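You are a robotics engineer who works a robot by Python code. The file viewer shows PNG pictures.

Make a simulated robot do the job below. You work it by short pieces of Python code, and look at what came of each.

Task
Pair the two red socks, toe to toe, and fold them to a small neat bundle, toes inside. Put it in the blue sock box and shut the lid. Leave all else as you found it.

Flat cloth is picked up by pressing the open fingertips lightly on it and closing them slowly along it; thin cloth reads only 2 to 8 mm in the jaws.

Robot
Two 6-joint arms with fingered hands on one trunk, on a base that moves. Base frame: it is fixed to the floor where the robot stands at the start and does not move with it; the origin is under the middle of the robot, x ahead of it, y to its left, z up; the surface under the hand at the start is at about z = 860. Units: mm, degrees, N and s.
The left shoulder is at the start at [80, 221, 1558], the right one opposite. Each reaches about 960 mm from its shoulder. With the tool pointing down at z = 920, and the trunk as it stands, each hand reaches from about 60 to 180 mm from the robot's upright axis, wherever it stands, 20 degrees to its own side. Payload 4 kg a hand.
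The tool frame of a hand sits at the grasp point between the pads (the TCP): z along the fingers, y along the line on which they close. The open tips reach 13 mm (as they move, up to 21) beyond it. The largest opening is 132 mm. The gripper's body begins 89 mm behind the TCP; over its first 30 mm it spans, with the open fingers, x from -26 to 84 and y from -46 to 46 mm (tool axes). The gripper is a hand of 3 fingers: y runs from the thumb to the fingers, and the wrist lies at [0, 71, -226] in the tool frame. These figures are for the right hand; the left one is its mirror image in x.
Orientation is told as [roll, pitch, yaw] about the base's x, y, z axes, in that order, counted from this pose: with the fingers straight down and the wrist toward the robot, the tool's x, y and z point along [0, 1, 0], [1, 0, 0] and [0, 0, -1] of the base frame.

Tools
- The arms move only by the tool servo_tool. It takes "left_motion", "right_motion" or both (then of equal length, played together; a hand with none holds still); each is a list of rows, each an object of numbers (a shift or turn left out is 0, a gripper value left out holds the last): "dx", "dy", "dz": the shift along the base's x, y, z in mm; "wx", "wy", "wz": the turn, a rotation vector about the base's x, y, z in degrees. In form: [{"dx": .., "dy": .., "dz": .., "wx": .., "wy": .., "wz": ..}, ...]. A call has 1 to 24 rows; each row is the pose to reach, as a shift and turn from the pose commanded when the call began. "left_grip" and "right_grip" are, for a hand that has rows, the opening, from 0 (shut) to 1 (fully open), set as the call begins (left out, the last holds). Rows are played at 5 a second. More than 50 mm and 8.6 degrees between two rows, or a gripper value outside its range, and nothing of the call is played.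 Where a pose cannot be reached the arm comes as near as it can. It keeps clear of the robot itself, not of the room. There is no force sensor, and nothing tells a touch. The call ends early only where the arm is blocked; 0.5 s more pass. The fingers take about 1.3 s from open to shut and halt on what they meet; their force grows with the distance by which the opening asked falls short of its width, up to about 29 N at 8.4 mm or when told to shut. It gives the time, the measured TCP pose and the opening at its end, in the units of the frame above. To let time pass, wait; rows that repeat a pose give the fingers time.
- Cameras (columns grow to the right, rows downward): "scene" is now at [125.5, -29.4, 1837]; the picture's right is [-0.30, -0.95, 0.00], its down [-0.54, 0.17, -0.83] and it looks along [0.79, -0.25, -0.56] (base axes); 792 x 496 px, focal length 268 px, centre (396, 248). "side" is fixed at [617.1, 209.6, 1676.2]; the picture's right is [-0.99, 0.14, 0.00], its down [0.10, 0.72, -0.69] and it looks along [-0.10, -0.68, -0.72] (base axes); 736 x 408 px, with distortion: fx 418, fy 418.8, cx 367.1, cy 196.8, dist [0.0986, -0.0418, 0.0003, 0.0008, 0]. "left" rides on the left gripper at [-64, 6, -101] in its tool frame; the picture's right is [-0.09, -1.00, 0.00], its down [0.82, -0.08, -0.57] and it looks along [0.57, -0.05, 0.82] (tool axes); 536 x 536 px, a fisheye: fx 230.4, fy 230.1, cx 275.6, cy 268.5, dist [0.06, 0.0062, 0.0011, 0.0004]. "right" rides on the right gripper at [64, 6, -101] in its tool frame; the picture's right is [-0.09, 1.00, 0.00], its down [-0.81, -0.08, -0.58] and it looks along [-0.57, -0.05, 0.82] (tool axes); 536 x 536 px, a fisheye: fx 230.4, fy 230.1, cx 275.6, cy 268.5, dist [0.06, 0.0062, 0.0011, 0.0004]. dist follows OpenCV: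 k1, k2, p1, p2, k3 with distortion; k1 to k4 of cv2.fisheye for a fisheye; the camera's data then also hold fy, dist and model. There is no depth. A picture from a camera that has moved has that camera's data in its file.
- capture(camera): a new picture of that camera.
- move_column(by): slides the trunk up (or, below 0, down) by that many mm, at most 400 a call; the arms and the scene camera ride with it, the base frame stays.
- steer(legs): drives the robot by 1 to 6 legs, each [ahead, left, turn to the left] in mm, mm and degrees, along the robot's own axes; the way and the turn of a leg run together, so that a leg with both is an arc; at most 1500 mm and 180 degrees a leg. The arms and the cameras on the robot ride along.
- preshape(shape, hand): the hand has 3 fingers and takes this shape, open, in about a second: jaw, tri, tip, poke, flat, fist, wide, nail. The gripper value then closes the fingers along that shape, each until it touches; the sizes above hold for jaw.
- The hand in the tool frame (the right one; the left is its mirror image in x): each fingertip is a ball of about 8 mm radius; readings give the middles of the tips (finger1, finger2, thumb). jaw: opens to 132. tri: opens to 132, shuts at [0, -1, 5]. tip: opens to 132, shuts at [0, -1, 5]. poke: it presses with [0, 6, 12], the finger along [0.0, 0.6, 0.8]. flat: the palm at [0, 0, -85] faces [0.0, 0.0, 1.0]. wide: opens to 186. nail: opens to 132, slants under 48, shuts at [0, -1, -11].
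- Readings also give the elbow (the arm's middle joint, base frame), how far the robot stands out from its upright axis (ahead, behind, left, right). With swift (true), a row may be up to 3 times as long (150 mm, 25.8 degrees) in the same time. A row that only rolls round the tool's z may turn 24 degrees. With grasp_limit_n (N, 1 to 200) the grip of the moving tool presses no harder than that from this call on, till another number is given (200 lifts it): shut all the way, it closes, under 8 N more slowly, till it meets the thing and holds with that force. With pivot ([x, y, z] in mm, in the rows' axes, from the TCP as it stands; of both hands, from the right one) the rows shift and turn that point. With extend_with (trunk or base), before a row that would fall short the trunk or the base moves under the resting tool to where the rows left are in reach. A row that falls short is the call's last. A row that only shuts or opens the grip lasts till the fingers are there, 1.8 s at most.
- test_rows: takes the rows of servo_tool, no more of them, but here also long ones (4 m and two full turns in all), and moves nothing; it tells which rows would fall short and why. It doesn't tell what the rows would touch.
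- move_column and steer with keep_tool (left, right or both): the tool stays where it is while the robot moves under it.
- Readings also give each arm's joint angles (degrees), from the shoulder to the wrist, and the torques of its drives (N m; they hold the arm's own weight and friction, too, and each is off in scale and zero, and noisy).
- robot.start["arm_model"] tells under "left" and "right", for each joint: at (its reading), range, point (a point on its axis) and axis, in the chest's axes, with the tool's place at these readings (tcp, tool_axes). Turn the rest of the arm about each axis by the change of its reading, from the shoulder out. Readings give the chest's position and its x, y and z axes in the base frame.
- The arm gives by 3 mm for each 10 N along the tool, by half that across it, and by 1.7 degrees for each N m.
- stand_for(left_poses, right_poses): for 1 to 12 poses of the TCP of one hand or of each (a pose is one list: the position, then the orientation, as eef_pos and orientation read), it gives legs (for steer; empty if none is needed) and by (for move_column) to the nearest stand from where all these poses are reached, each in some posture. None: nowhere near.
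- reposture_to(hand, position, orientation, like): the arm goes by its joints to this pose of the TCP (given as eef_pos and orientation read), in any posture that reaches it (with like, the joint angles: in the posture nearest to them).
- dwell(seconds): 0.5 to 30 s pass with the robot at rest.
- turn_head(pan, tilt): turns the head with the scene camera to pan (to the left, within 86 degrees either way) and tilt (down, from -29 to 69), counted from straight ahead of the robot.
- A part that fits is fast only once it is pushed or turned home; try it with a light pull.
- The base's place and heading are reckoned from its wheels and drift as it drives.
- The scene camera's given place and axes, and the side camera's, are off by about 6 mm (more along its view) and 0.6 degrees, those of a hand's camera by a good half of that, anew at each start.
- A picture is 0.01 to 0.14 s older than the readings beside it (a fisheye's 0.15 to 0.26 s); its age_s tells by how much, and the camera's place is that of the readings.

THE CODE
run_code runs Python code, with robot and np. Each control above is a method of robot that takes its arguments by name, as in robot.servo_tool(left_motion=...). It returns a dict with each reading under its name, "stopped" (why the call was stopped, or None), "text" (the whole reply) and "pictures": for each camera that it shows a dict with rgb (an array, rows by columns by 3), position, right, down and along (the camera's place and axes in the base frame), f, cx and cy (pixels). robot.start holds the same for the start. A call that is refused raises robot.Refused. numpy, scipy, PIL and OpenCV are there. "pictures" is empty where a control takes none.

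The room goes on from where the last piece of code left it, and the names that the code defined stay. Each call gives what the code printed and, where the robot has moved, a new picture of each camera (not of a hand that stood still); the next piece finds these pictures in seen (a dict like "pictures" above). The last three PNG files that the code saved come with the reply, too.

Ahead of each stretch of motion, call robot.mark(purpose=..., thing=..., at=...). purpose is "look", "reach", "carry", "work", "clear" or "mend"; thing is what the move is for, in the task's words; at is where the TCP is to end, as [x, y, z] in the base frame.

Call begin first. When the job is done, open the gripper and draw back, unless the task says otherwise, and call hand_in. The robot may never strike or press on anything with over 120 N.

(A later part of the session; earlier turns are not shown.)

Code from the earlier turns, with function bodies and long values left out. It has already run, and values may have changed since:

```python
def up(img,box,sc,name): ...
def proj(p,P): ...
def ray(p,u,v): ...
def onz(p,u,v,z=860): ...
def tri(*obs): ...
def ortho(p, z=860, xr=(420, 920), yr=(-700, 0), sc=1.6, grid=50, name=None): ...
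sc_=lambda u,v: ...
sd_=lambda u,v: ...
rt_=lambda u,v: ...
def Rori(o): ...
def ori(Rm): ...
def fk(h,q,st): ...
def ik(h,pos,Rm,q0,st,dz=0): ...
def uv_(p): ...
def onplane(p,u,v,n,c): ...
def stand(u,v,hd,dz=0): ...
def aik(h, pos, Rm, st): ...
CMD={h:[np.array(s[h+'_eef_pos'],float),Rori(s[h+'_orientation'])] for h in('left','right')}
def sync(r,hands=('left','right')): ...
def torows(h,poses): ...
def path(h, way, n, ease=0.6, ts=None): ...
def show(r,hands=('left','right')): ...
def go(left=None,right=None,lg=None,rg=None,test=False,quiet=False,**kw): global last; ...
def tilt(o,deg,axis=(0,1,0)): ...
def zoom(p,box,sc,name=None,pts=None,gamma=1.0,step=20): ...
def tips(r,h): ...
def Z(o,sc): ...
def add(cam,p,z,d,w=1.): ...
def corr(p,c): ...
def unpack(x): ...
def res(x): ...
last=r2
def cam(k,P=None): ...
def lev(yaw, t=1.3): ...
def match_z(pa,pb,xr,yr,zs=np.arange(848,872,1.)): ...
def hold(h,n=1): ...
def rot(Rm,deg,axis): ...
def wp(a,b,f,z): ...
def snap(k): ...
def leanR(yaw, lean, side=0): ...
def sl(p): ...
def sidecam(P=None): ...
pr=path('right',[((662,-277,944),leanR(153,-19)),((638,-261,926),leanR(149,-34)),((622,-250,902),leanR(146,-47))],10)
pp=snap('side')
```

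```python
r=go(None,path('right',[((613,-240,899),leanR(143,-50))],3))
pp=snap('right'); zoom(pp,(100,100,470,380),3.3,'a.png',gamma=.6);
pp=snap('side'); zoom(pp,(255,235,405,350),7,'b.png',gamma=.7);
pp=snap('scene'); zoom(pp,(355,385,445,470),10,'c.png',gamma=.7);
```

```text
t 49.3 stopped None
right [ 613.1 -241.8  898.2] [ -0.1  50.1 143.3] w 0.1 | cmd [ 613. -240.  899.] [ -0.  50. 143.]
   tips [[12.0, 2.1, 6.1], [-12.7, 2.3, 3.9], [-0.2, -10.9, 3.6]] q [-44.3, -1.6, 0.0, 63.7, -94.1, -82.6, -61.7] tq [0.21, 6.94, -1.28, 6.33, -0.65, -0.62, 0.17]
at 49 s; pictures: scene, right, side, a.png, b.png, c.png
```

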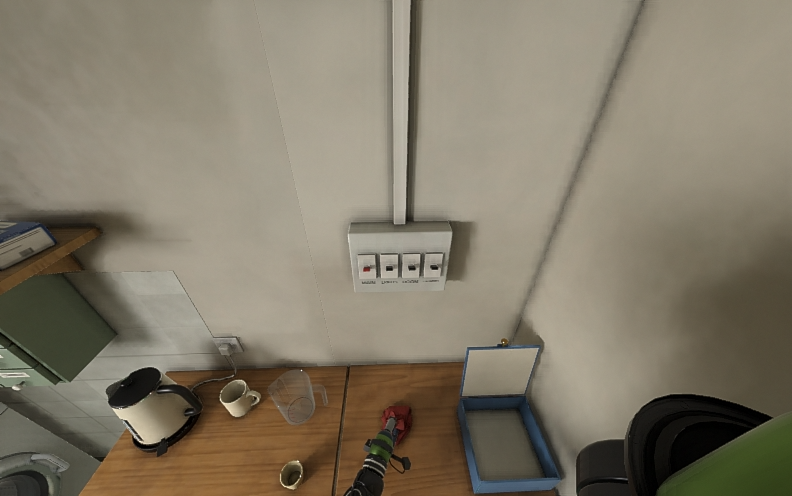

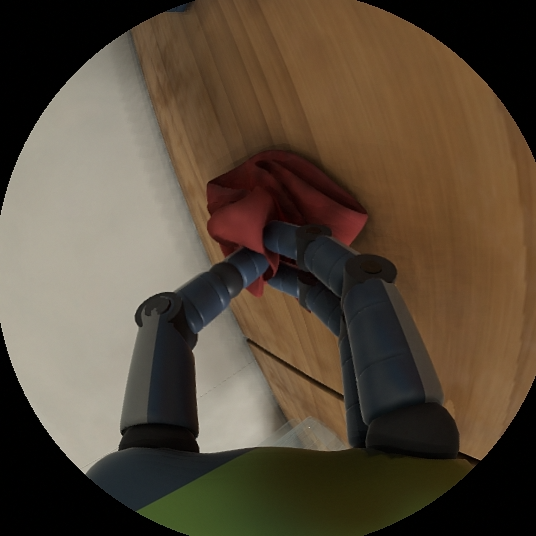

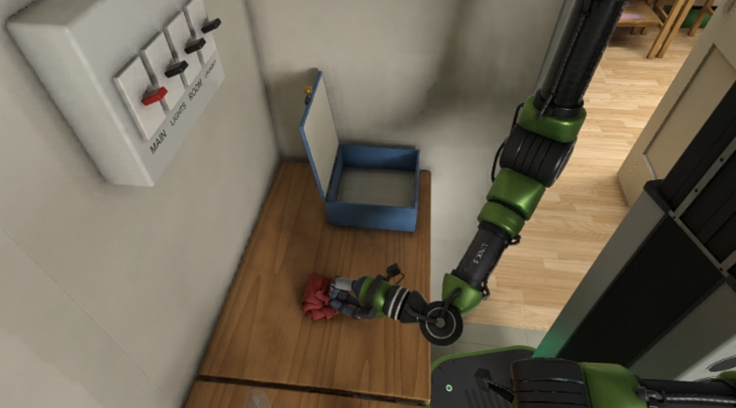

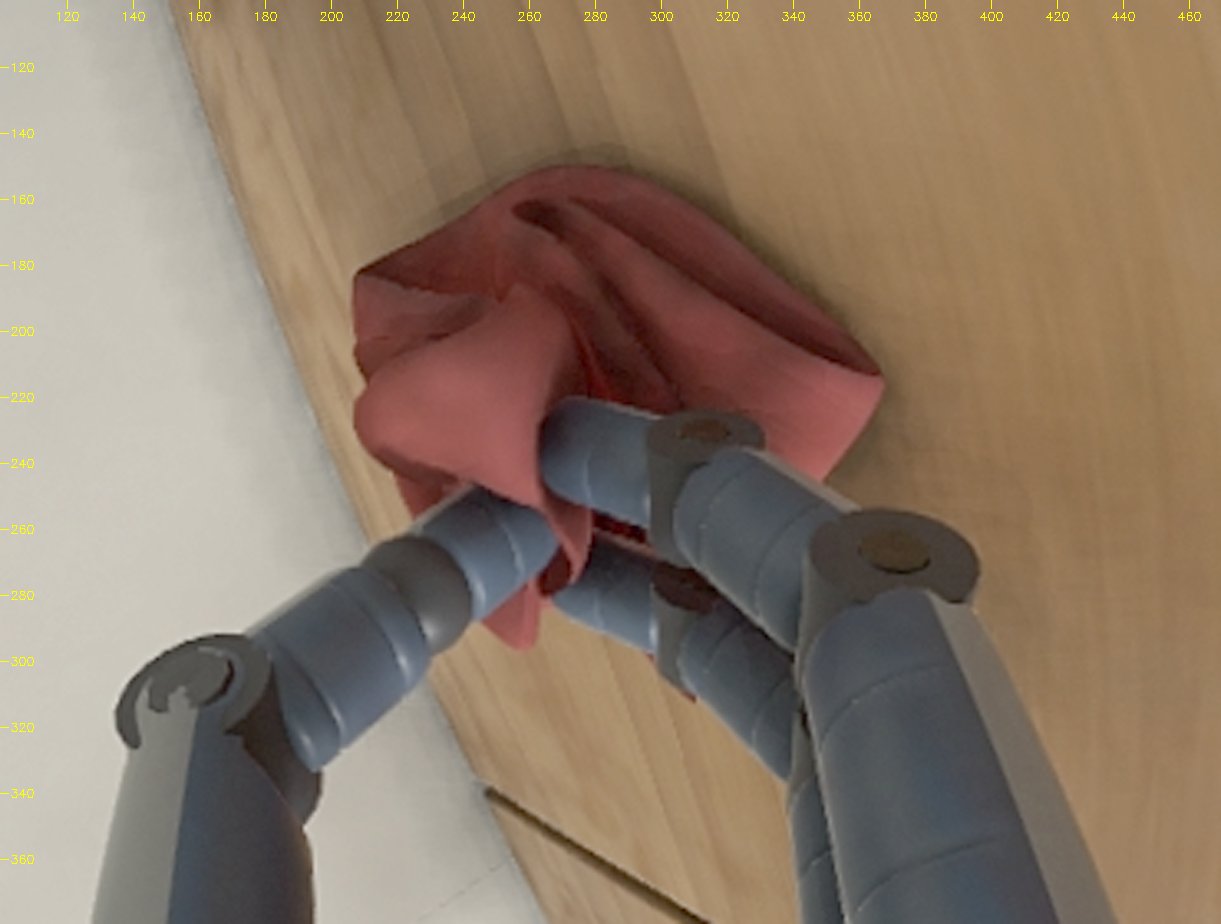

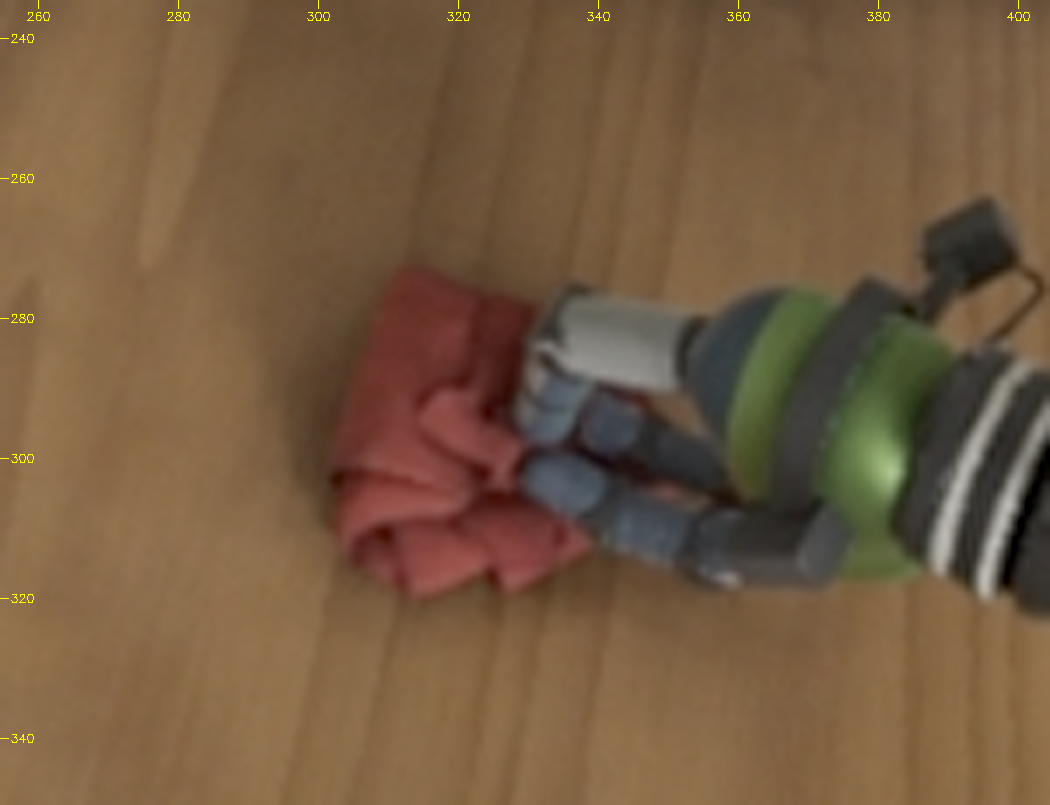

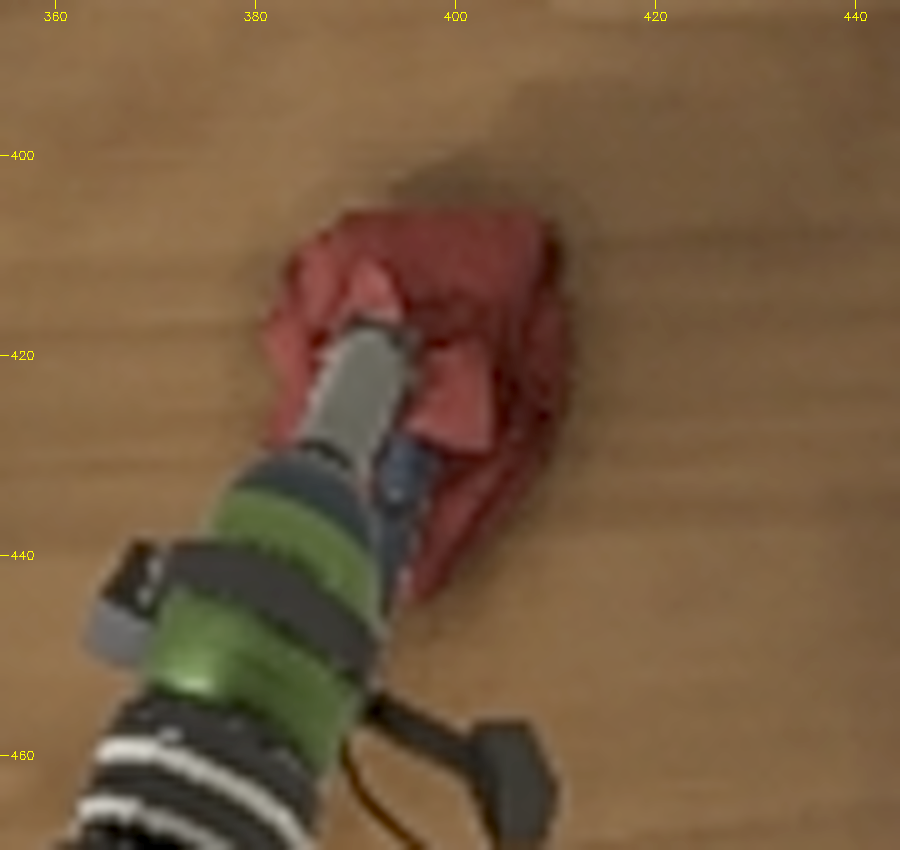

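```python
robot.mark(purpose='clear',thing='cuffs of the paired socks',at=[615,-245,975])
pr=hold('right',1)+path('right',[((600,-230,917),leanR(143,-45)),((592,-225,948),leanR(141,-32)),((612,-243,980),leanR(135,-12))],10,ts=[0,.22,.55,1])
print([aik('right',*x,last)[2][5].round().tolist() for x in pr[::2]])
r=go(None,pr,rg=0.4,grasp_limit_n=200)
pp=snap('right'); zoom(pp,(150,100,420,300),4.5,'a.png',gamma=.6);
pp=snap('side'); zoom(pp,(275,245,385,340),9,'b.png',gamma=.7);
```

```text
[[439.0, -110.0, 989.0], [434.0, -106.0, 1013.0], [440.0, -107.0, 1062.0], [463.0, -118.0, 1118.0], [501.0, -141.0, 1163.0], [530.0, -162.0, 1186.0]]
t 52.7 stopped None
right [ 612.1 -244.8  978.5] [ -0.3  12.1 135.1] w 52.8 | cmd [ 612. -243.  980.] [  0.  12. 135.]
   tips [[11.9, 33.7, 5.2], [-12.2, 34.9, 4.6], [0.1, -36.0, 3.8]] q [-27.8, -4.2, 0.0, 101.0, -49.8, -80.9, -105.7] tq [1.45, 7.1, -1.53, 7.71, -0.5, 0.12, 0.07]
at 53 s; pictures: scene, right, side, a.png, b.png
```

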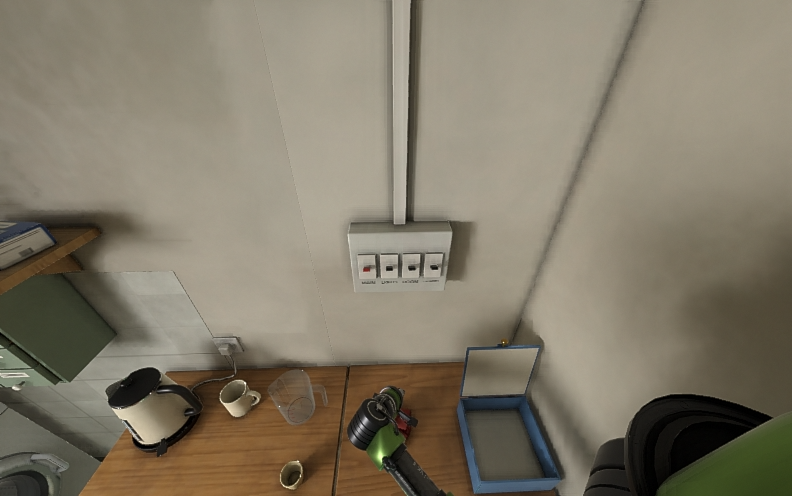

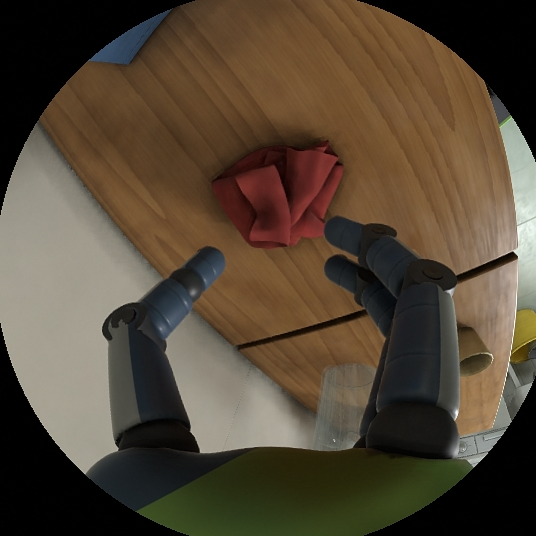

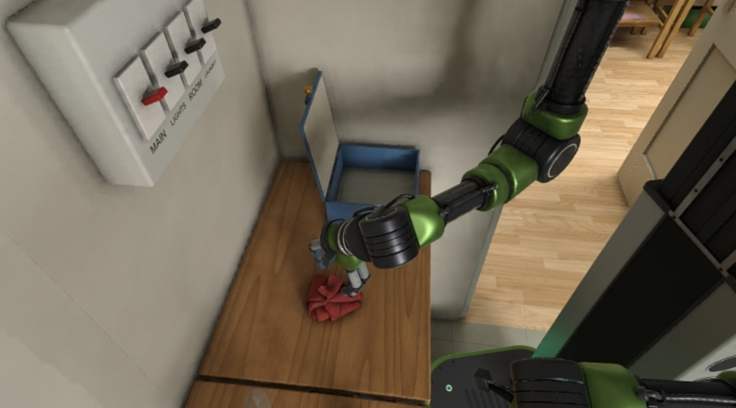

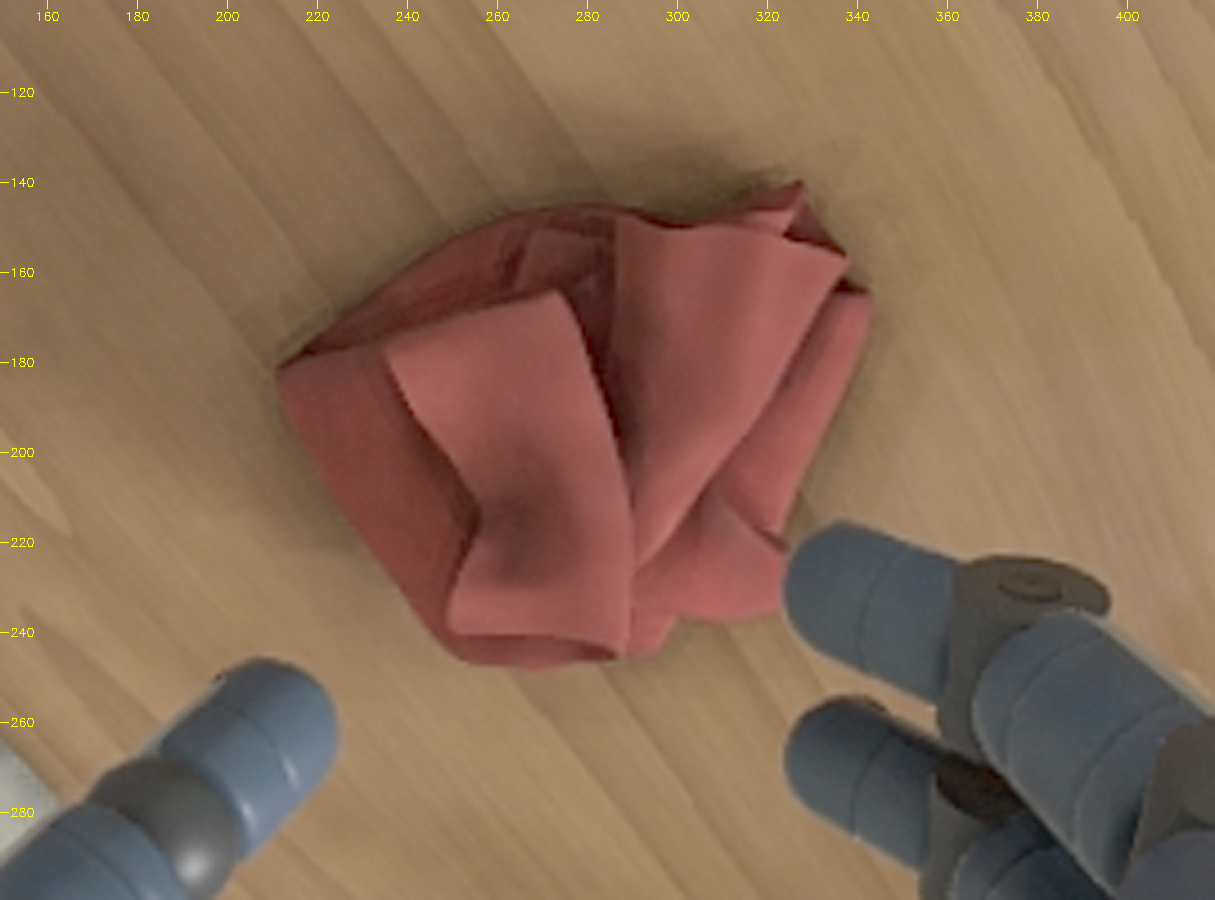

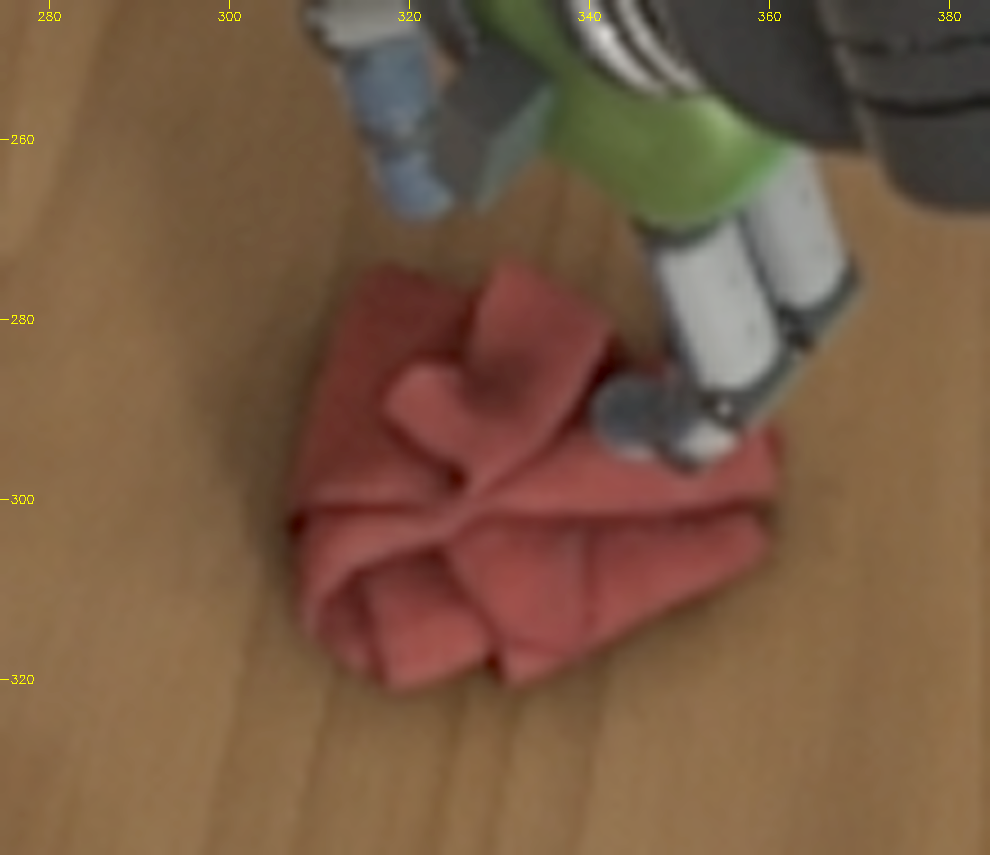

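```python
P7={k:dict(v) for k,v in seen.items()}
cr,cs=cam('right'),sidecam()
zr=Z((150,100),4.5); zs=Z((275,245),9)
for n,a,b in [('Aend outer',(385,346),(497,262)),('Aend inner',(447,628),(387,408)),('Aend mid',(478,520),(467,370)),('apex outer',(560,292),(612,330)),('apex inner',(628,652),(470,492)),('fold2 outer',(277,372),(375,267)),('fold1 outer',(871,293),(768,530)),('Bcuff in',(848,258),(775,492)),('Bcuff out',(802,182),(778,425)),('Btoe near',(722,503),(583,530)),('Btoe tip',(800,585),(585,650))]:
    print(n,tri((cr,*zr(*a)),(cs,*zs(*b))))
ortho(cr,z=880,xr=(540,720),yr=(-350,-170),sc=5,grid=20,name='a.png')
ortho(cs,z=880,xr=(540,720),yr=(-350,-170),sc=5,grid=20,name='b.png');
```

```text
Aend outer (array([ 624.3, -296.9,  901.3]), [1.2, 1.2])
Aend inner (array([ 653.2, -255.2,  912.9]), [2.6, 2.6])
Aend mid (array([ 634.2, -264. ,  909.3]), [2.1, 2.1])
apex outer (array([ 598.9, -279.8,  892. ]), [1.3, 1.3])
apex inner (array([ 634.7, -229.4,  912.5]), [0.6, 0.6])
fold2 outer (array([ 654.4, -315.5,  878.5]), [1.5, 1.5])
fold1 outer (array([ 565.9, -237.2,  863.5]), [0.0, 0.0])
Bcuff in (array([ 563.6, -245.4,  866.2]), [0.5, 0.5])
Bcuff out (array([ 559.9, -261.8,  868.2]), [0.2, 0.2])
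Btoe near (array([ 610.6, -231.5,  885.8]), [1.0, 1.0])
Btoe tip (array([ 613.8, -206. ,  878.4]), [1.8, 1.8])
at 53 s; pictures: a.png, b.png
```

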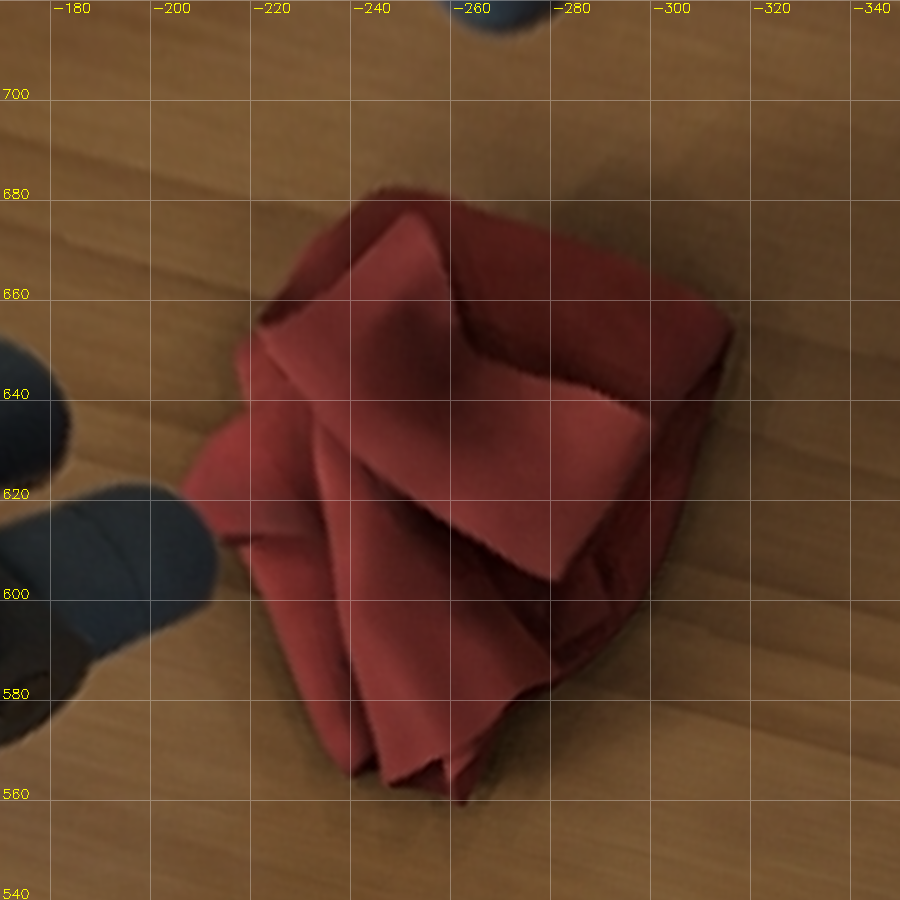

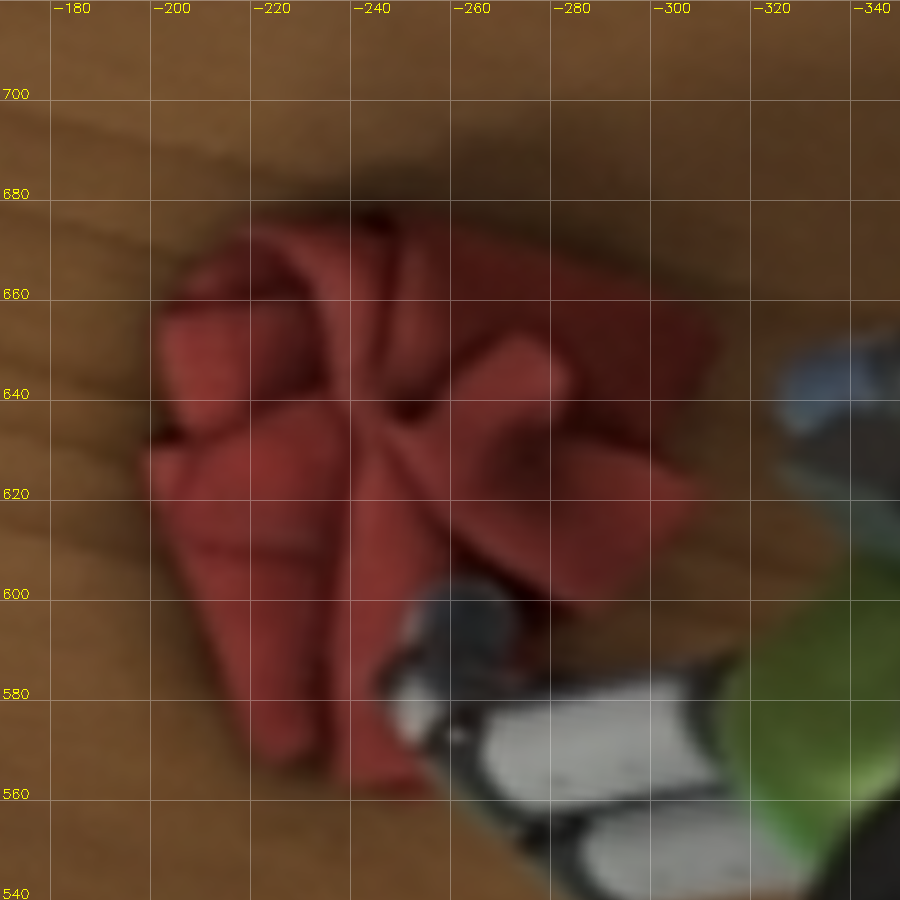

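```python
robot.mark(purpose='mend',thing='turned-back cuff of the red socks',at=[639,-254,914])
Re=leanR(141,33)
def tcp_for_thumb(th,Rm,w=24): return np.array(th,float)-Rm@np.array([0,-(w/2+9),4.0])
pre=tcp_for_thumb((665,-277,901),Re); print(pre, pre+Re@np.array([12,20.5,5]),pre+Re@np.array([-12,20.5,5]))
pr=path('right',[(pre+[4,-3,28],leanR(141,24)),(pre,Re)],10,ts=[0,.72,1])
q,D,pts=aik('right',*pr[-1],last);print(q,D,uv_(pts[3]),uv_(pts[5]))
r=go(None,pr,rg=24/132)
pp=snap('right'); zoom(pp,(150,130,420,330),4.5,'a.png',gamma=.6);
pp=snap('side'); zoom(pp,(275,245,385,340),9,'b.png',gamma=.7);
```

```text
[ 653.  -267.3  915.8] [ 630.  -264.1  922.8] [ 645.1 -245.4  922.8]
[  -2.2   18.4    0.    65.5   -4.7  -78.8 -137.7] 644.3494825944496 [ 435.7 -220.7 1216.8] [ 757.  -121.7 1143.5]
t 55.2 stopped None
right [ 653.4 -268.6  915.9] [ -0.2 -32.9 141.1] w 25.1 | cmd [ 653.  -267.3  915.8] [  0. -33. 141.]
   tips [[11.5, 20.2, 5.3], [-12.1, 19.8, 5.7], [-0.1, -20.9, 3.9]] q [-2.3, 17.3, 0.0, 67.7, -4.7, -79.5, -137.5] tq [0.19, 12.58, -1.4, 7.44, 0.03, -0.25, 0.14]
at 55 s; pictures: scene, right, side, a.png, b.png
```

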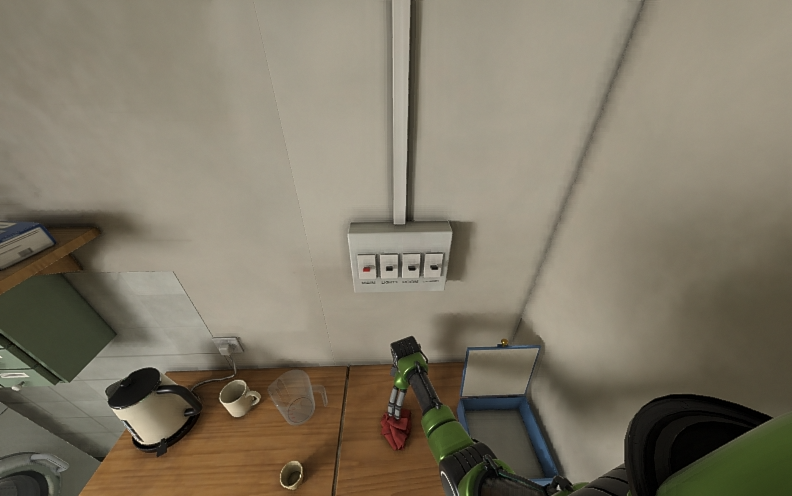

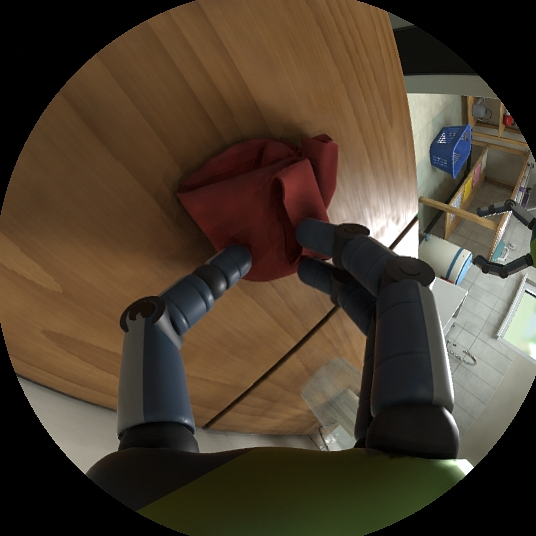

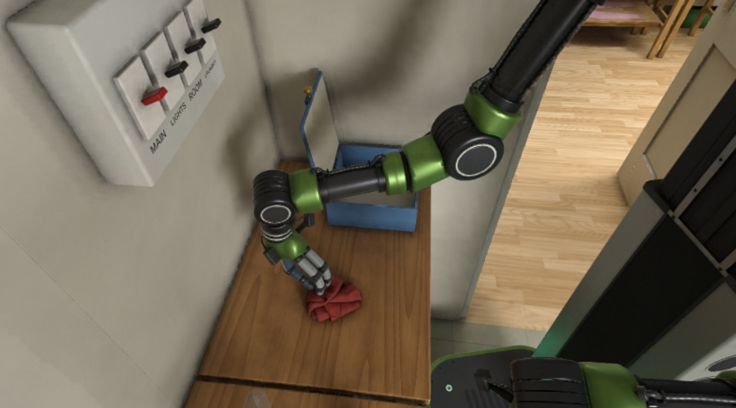

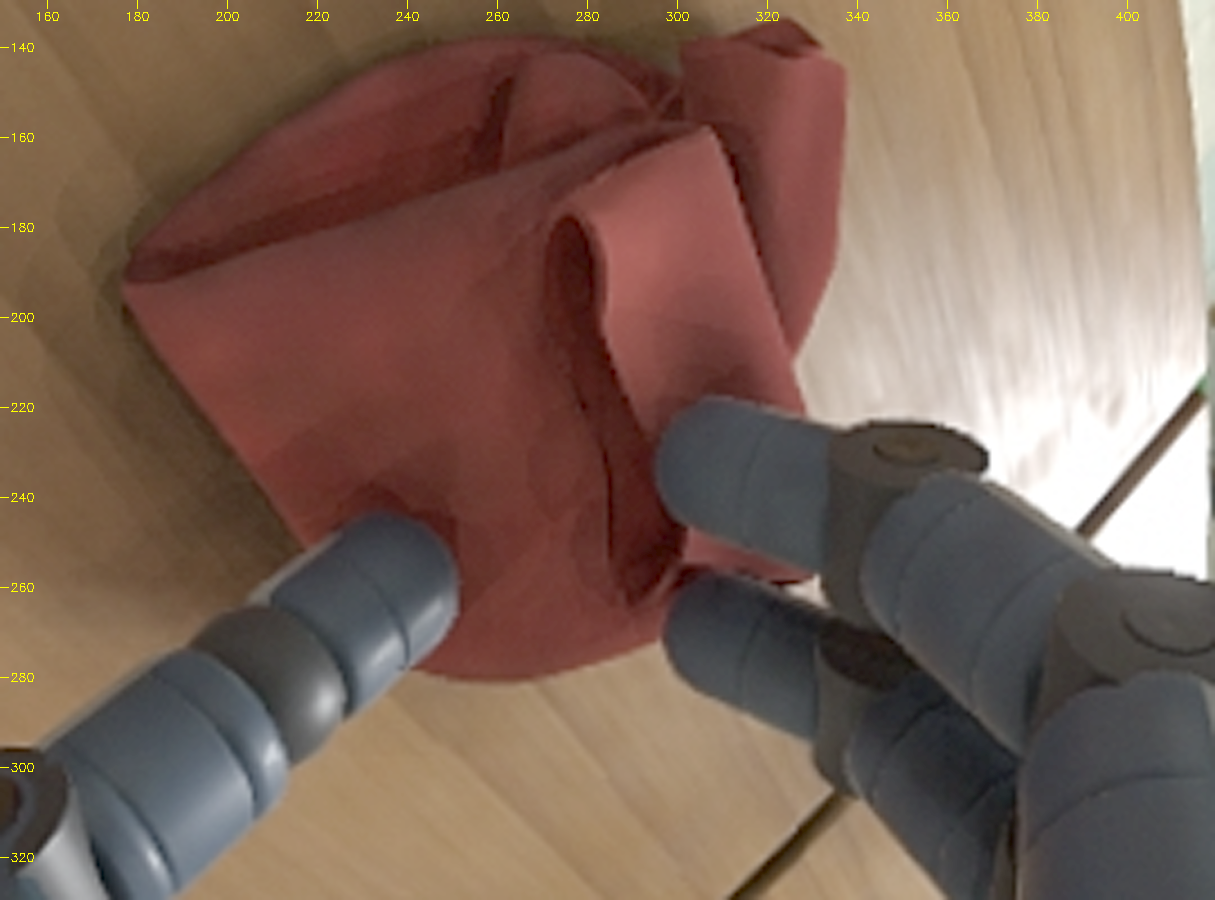

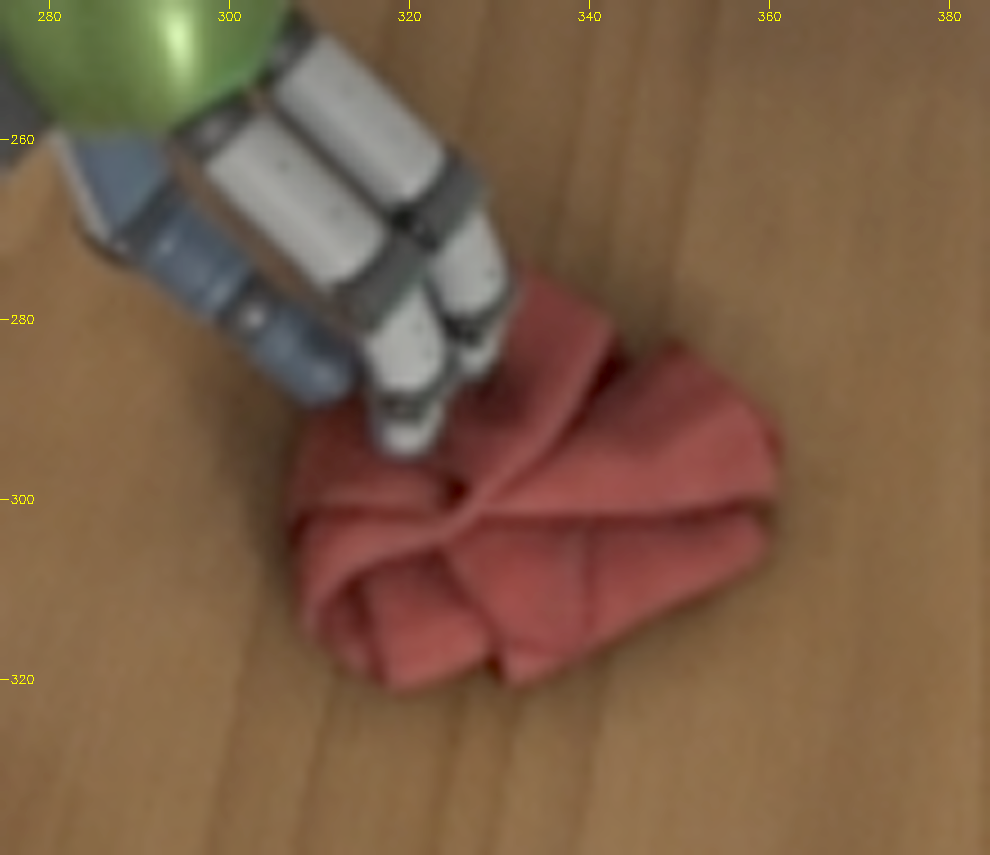

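```python
P8={k:dict(v) for k,v in seen.items()}
c8=cam('right')
for n,a,b in [('outer',(385,346),(568,215)),('inner',(447,628),(628,604)),('apex outer',(560,292),(710,127)),('apex inner',(628,652),(805,580)),('fold2 outer',(277,372),(122,288))]:
    print(n,tri((cr,*zr(*a)),(c8,*Z((150,130),4.5)(*b))))
for z in (890,895,900,905): print(z,onz(c8,284,245,z),onz(c8,278,215,z))
print(tips(last,'right'))
```

```text
outer (array([ 621.4, -295.9,  911.2]), [0.6, 0.6])
inner (array([ 651.5, -258. ,  916.2]), [1.9, 1.9])
apex outer (array([ 597.3, -280.5,  900.3]), [0.6, 0.6])
apex inner (array([ 633.3, -230.8,  914.4]), [1.0, 1.0])
fold2 outer (array([ 655.6, -317.7,  877.1]), [1.1, 1.1])
890 [ 642.1 -247.   890. ] [ 630.2 -265.5  890. ]
895 [ 642.5 -251.5  895. ] [ 631.1 -269.2  895. ]
900 [ 642.9 -256.1  900. ] [ 632.1 -273.   900. ]
905 [ 643.3 -260.7  905. ] [ 633.  -276.7  905. ]
[[ 630.7 -265.1  922.4]
 [ 645.7 -246.8  921.9]
 [ 665.5 -278.2  901.3]]
at 55 s; pictures: none, as the robot has not moved
```

```python
f=np.array([np.cos(np.radians(141)),np.sin(np.radians(141)),0])
p0=CMD['right'][0].copy()
r=go(None,path('right',[(p0+f*23+[0,0,-3],Re)],4),rg=30/132)
pp=snap('right'); zoom(pp,(150,130,420,330),4.5,'a.png',gamma=.6);
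r=go(None,hold('right',3),rg=0,grasp_limit_n=15)
pp=snap('right'); zoom(pp,(150,130,420,330),4.5,'b.png',gamma=.6);
pp=snap('side'); zoom(pp,(275,245,385,340),9,'c.png',gamma=.7);
```

```text
t 56.6 stopped None
right [ 636.3 -254.6  912. ] [ -0.2 -32.8 141.1] w 30.8 | cmd [ 635.1 -252.8  912.8] [  0. -33. 141.]
   tips [[11.5, 22.8, 4.5], [-12.5, 23.2, 5.5], [0.0, -23.8, 4.4]] q [-4.0, 14.4, 0.0, 71.2, -5.0, -80.2, -135.8] tq [0.37, 11.7, -1.16, 6.89, 0.17, -0.11, 0.17]
t 57.8 stopped None
right [ 636.1 -254.6  911.8] [ -0.2 -32.8 141. ] w 5.3 | cmd [ 635.1 -252.8  912.8] [  0. -33. 141.]
   tips [[12.0, 9.4, 4.3], [-11.9, 9.3, 4.5], [0.3, -12.1, 4.1]] q [-4.0, 14.4, 0.0, 71.1, -4.9, -80.2, -135.8] tq [1.26, 12.14, -1.11, 7.54, 0.13, -0.12, 0.17]
at 58 s; pictures: scene, right, side, a.png, b.png, c.png
```

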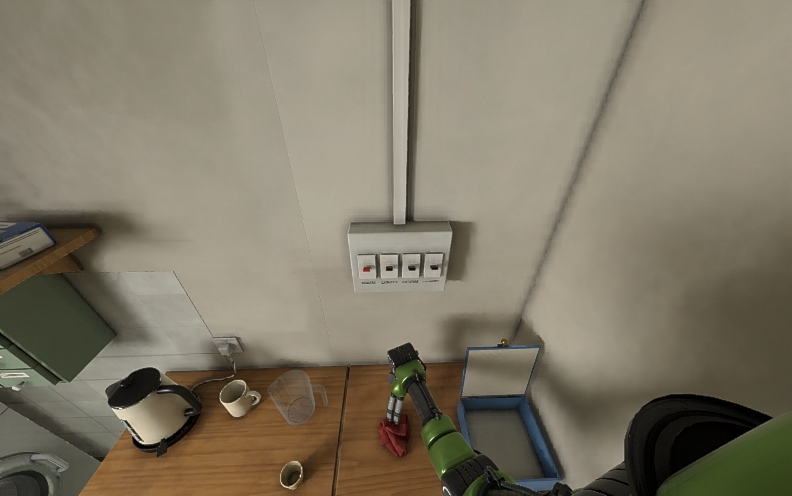

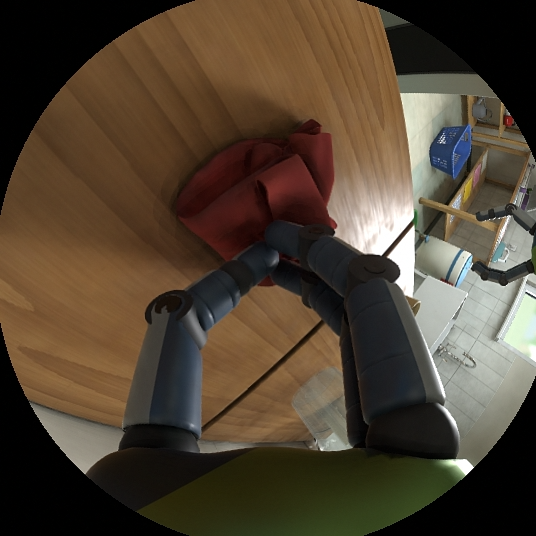

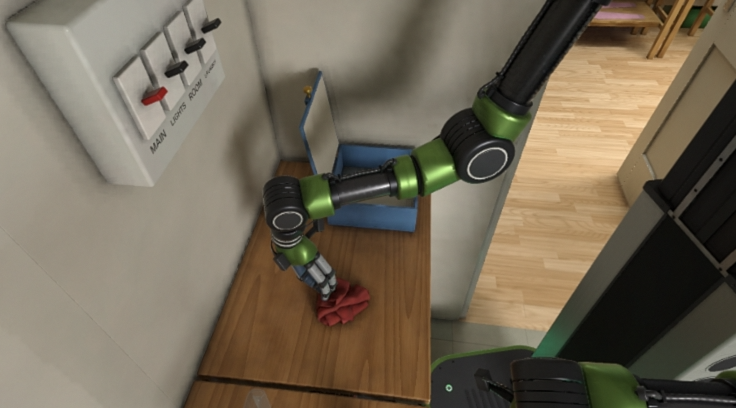

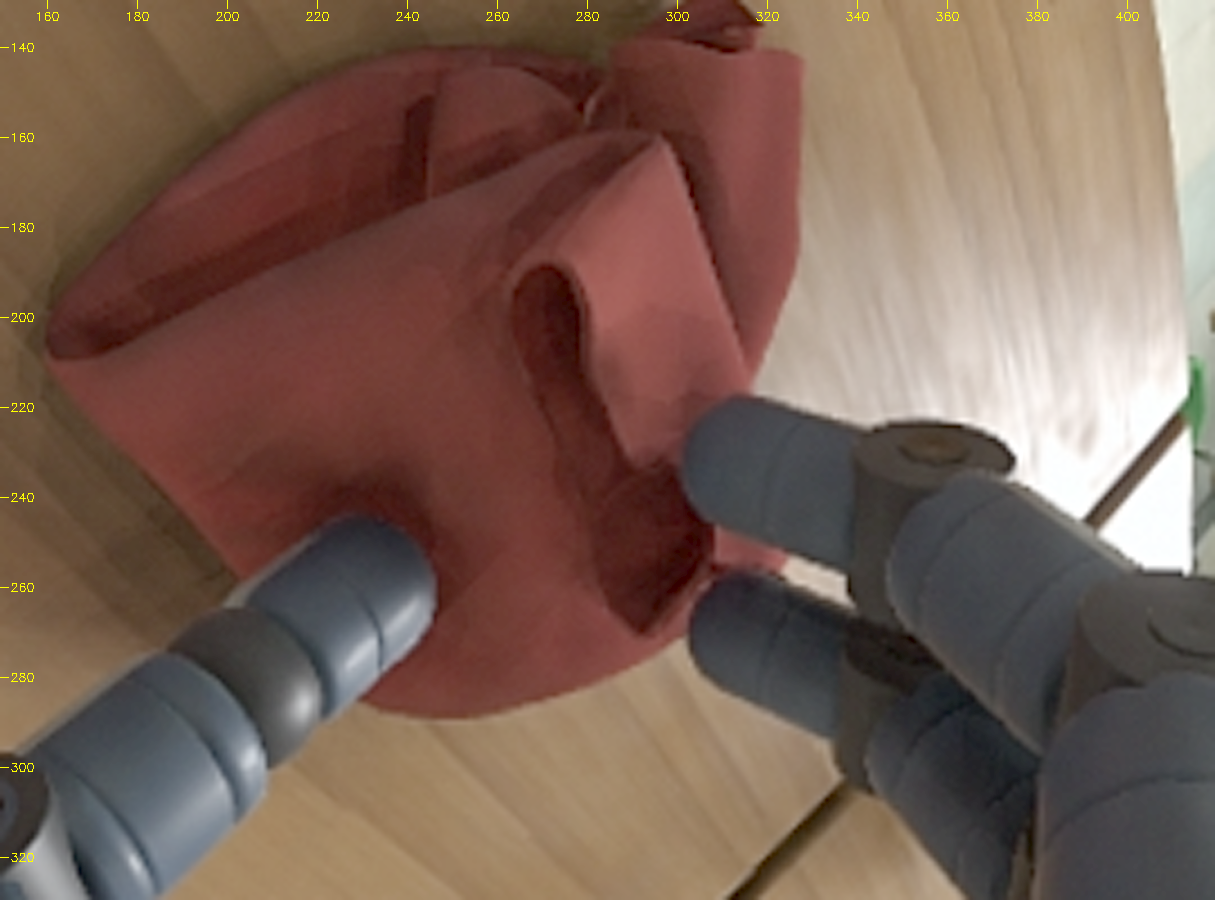

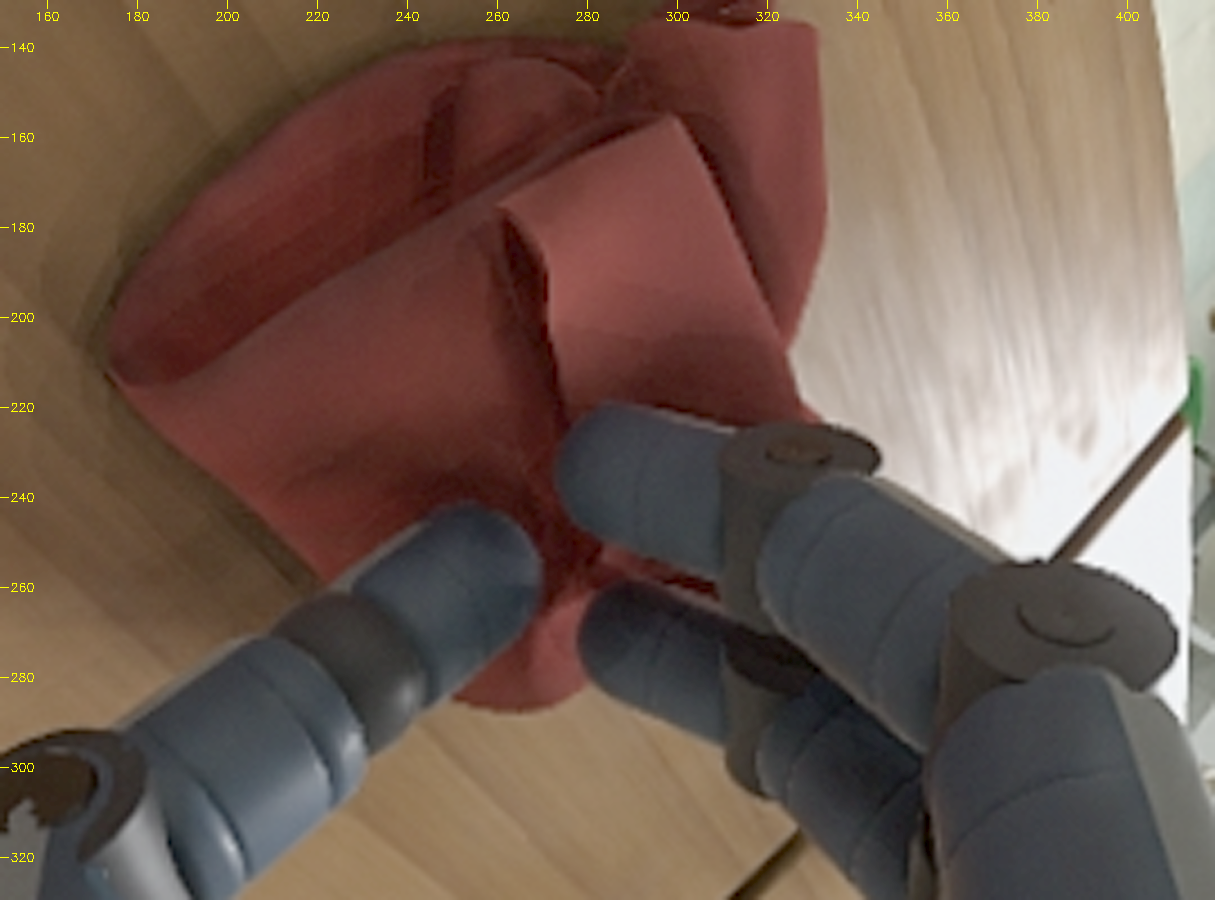

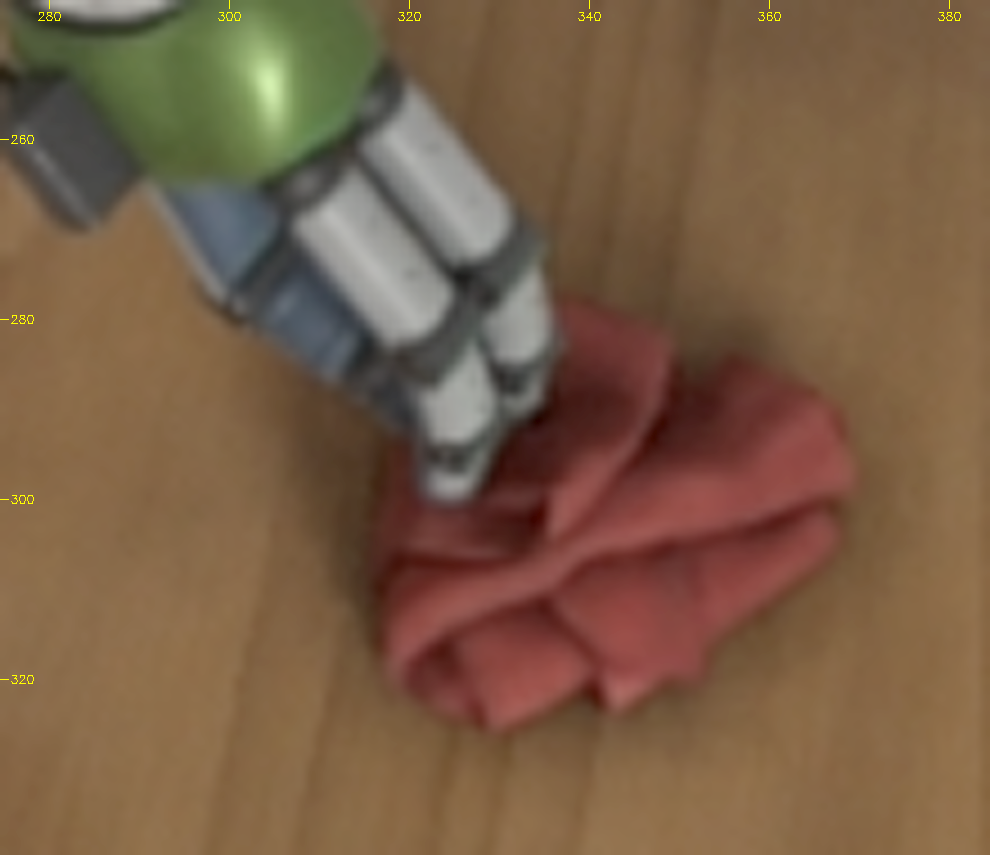

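```python
p0=CMD['right'][0].copy()
r=go(None,path('right',[(p0+[0,0,20],Re)],2),quiet=True)
r=go(None,hold('right',2),rg=52/132,grasp_limit_n=200)
print(tips(last,'right'))
pp=snap('right'); zoom(pp,(150,110,420,310),4.5,'a.png',gamma=.6)
ps=snap('side'); zoom(ps,(285,250,395,345),9,'b.png',gamma=.7)
pc=snap('scene'); zoom(pc,(355,395,435,475),10,'c.png',gamma=.7);
```

```text
t 60.8 stopped None
right [ 635.4 -255.1  930.8] [ -0.2 -32.8 141. ] w 51.7 | cmd [ 635.1 -252.8  932.8] [  0. -33. 141.]
   tips [[12.2, 34.8, 6.1], [-11.3, 34.4, 4.6], [0.0, -34.7, 4.7]] q [-4.0, 13.8, 0.0, 75.2, -4.9, -83.6, -136.1] tq [0.96, 12.19, -1.23, 7.88, 0.08, -0.19, 0.17]
[[ 602.4 -244.1  944.5]
 [ 618.1 -226.6  945.6]
 [ 656.1 -271.8  908.1]]
at 61 s; pictures: scene, right, side, a.png, b.png, c.png
```

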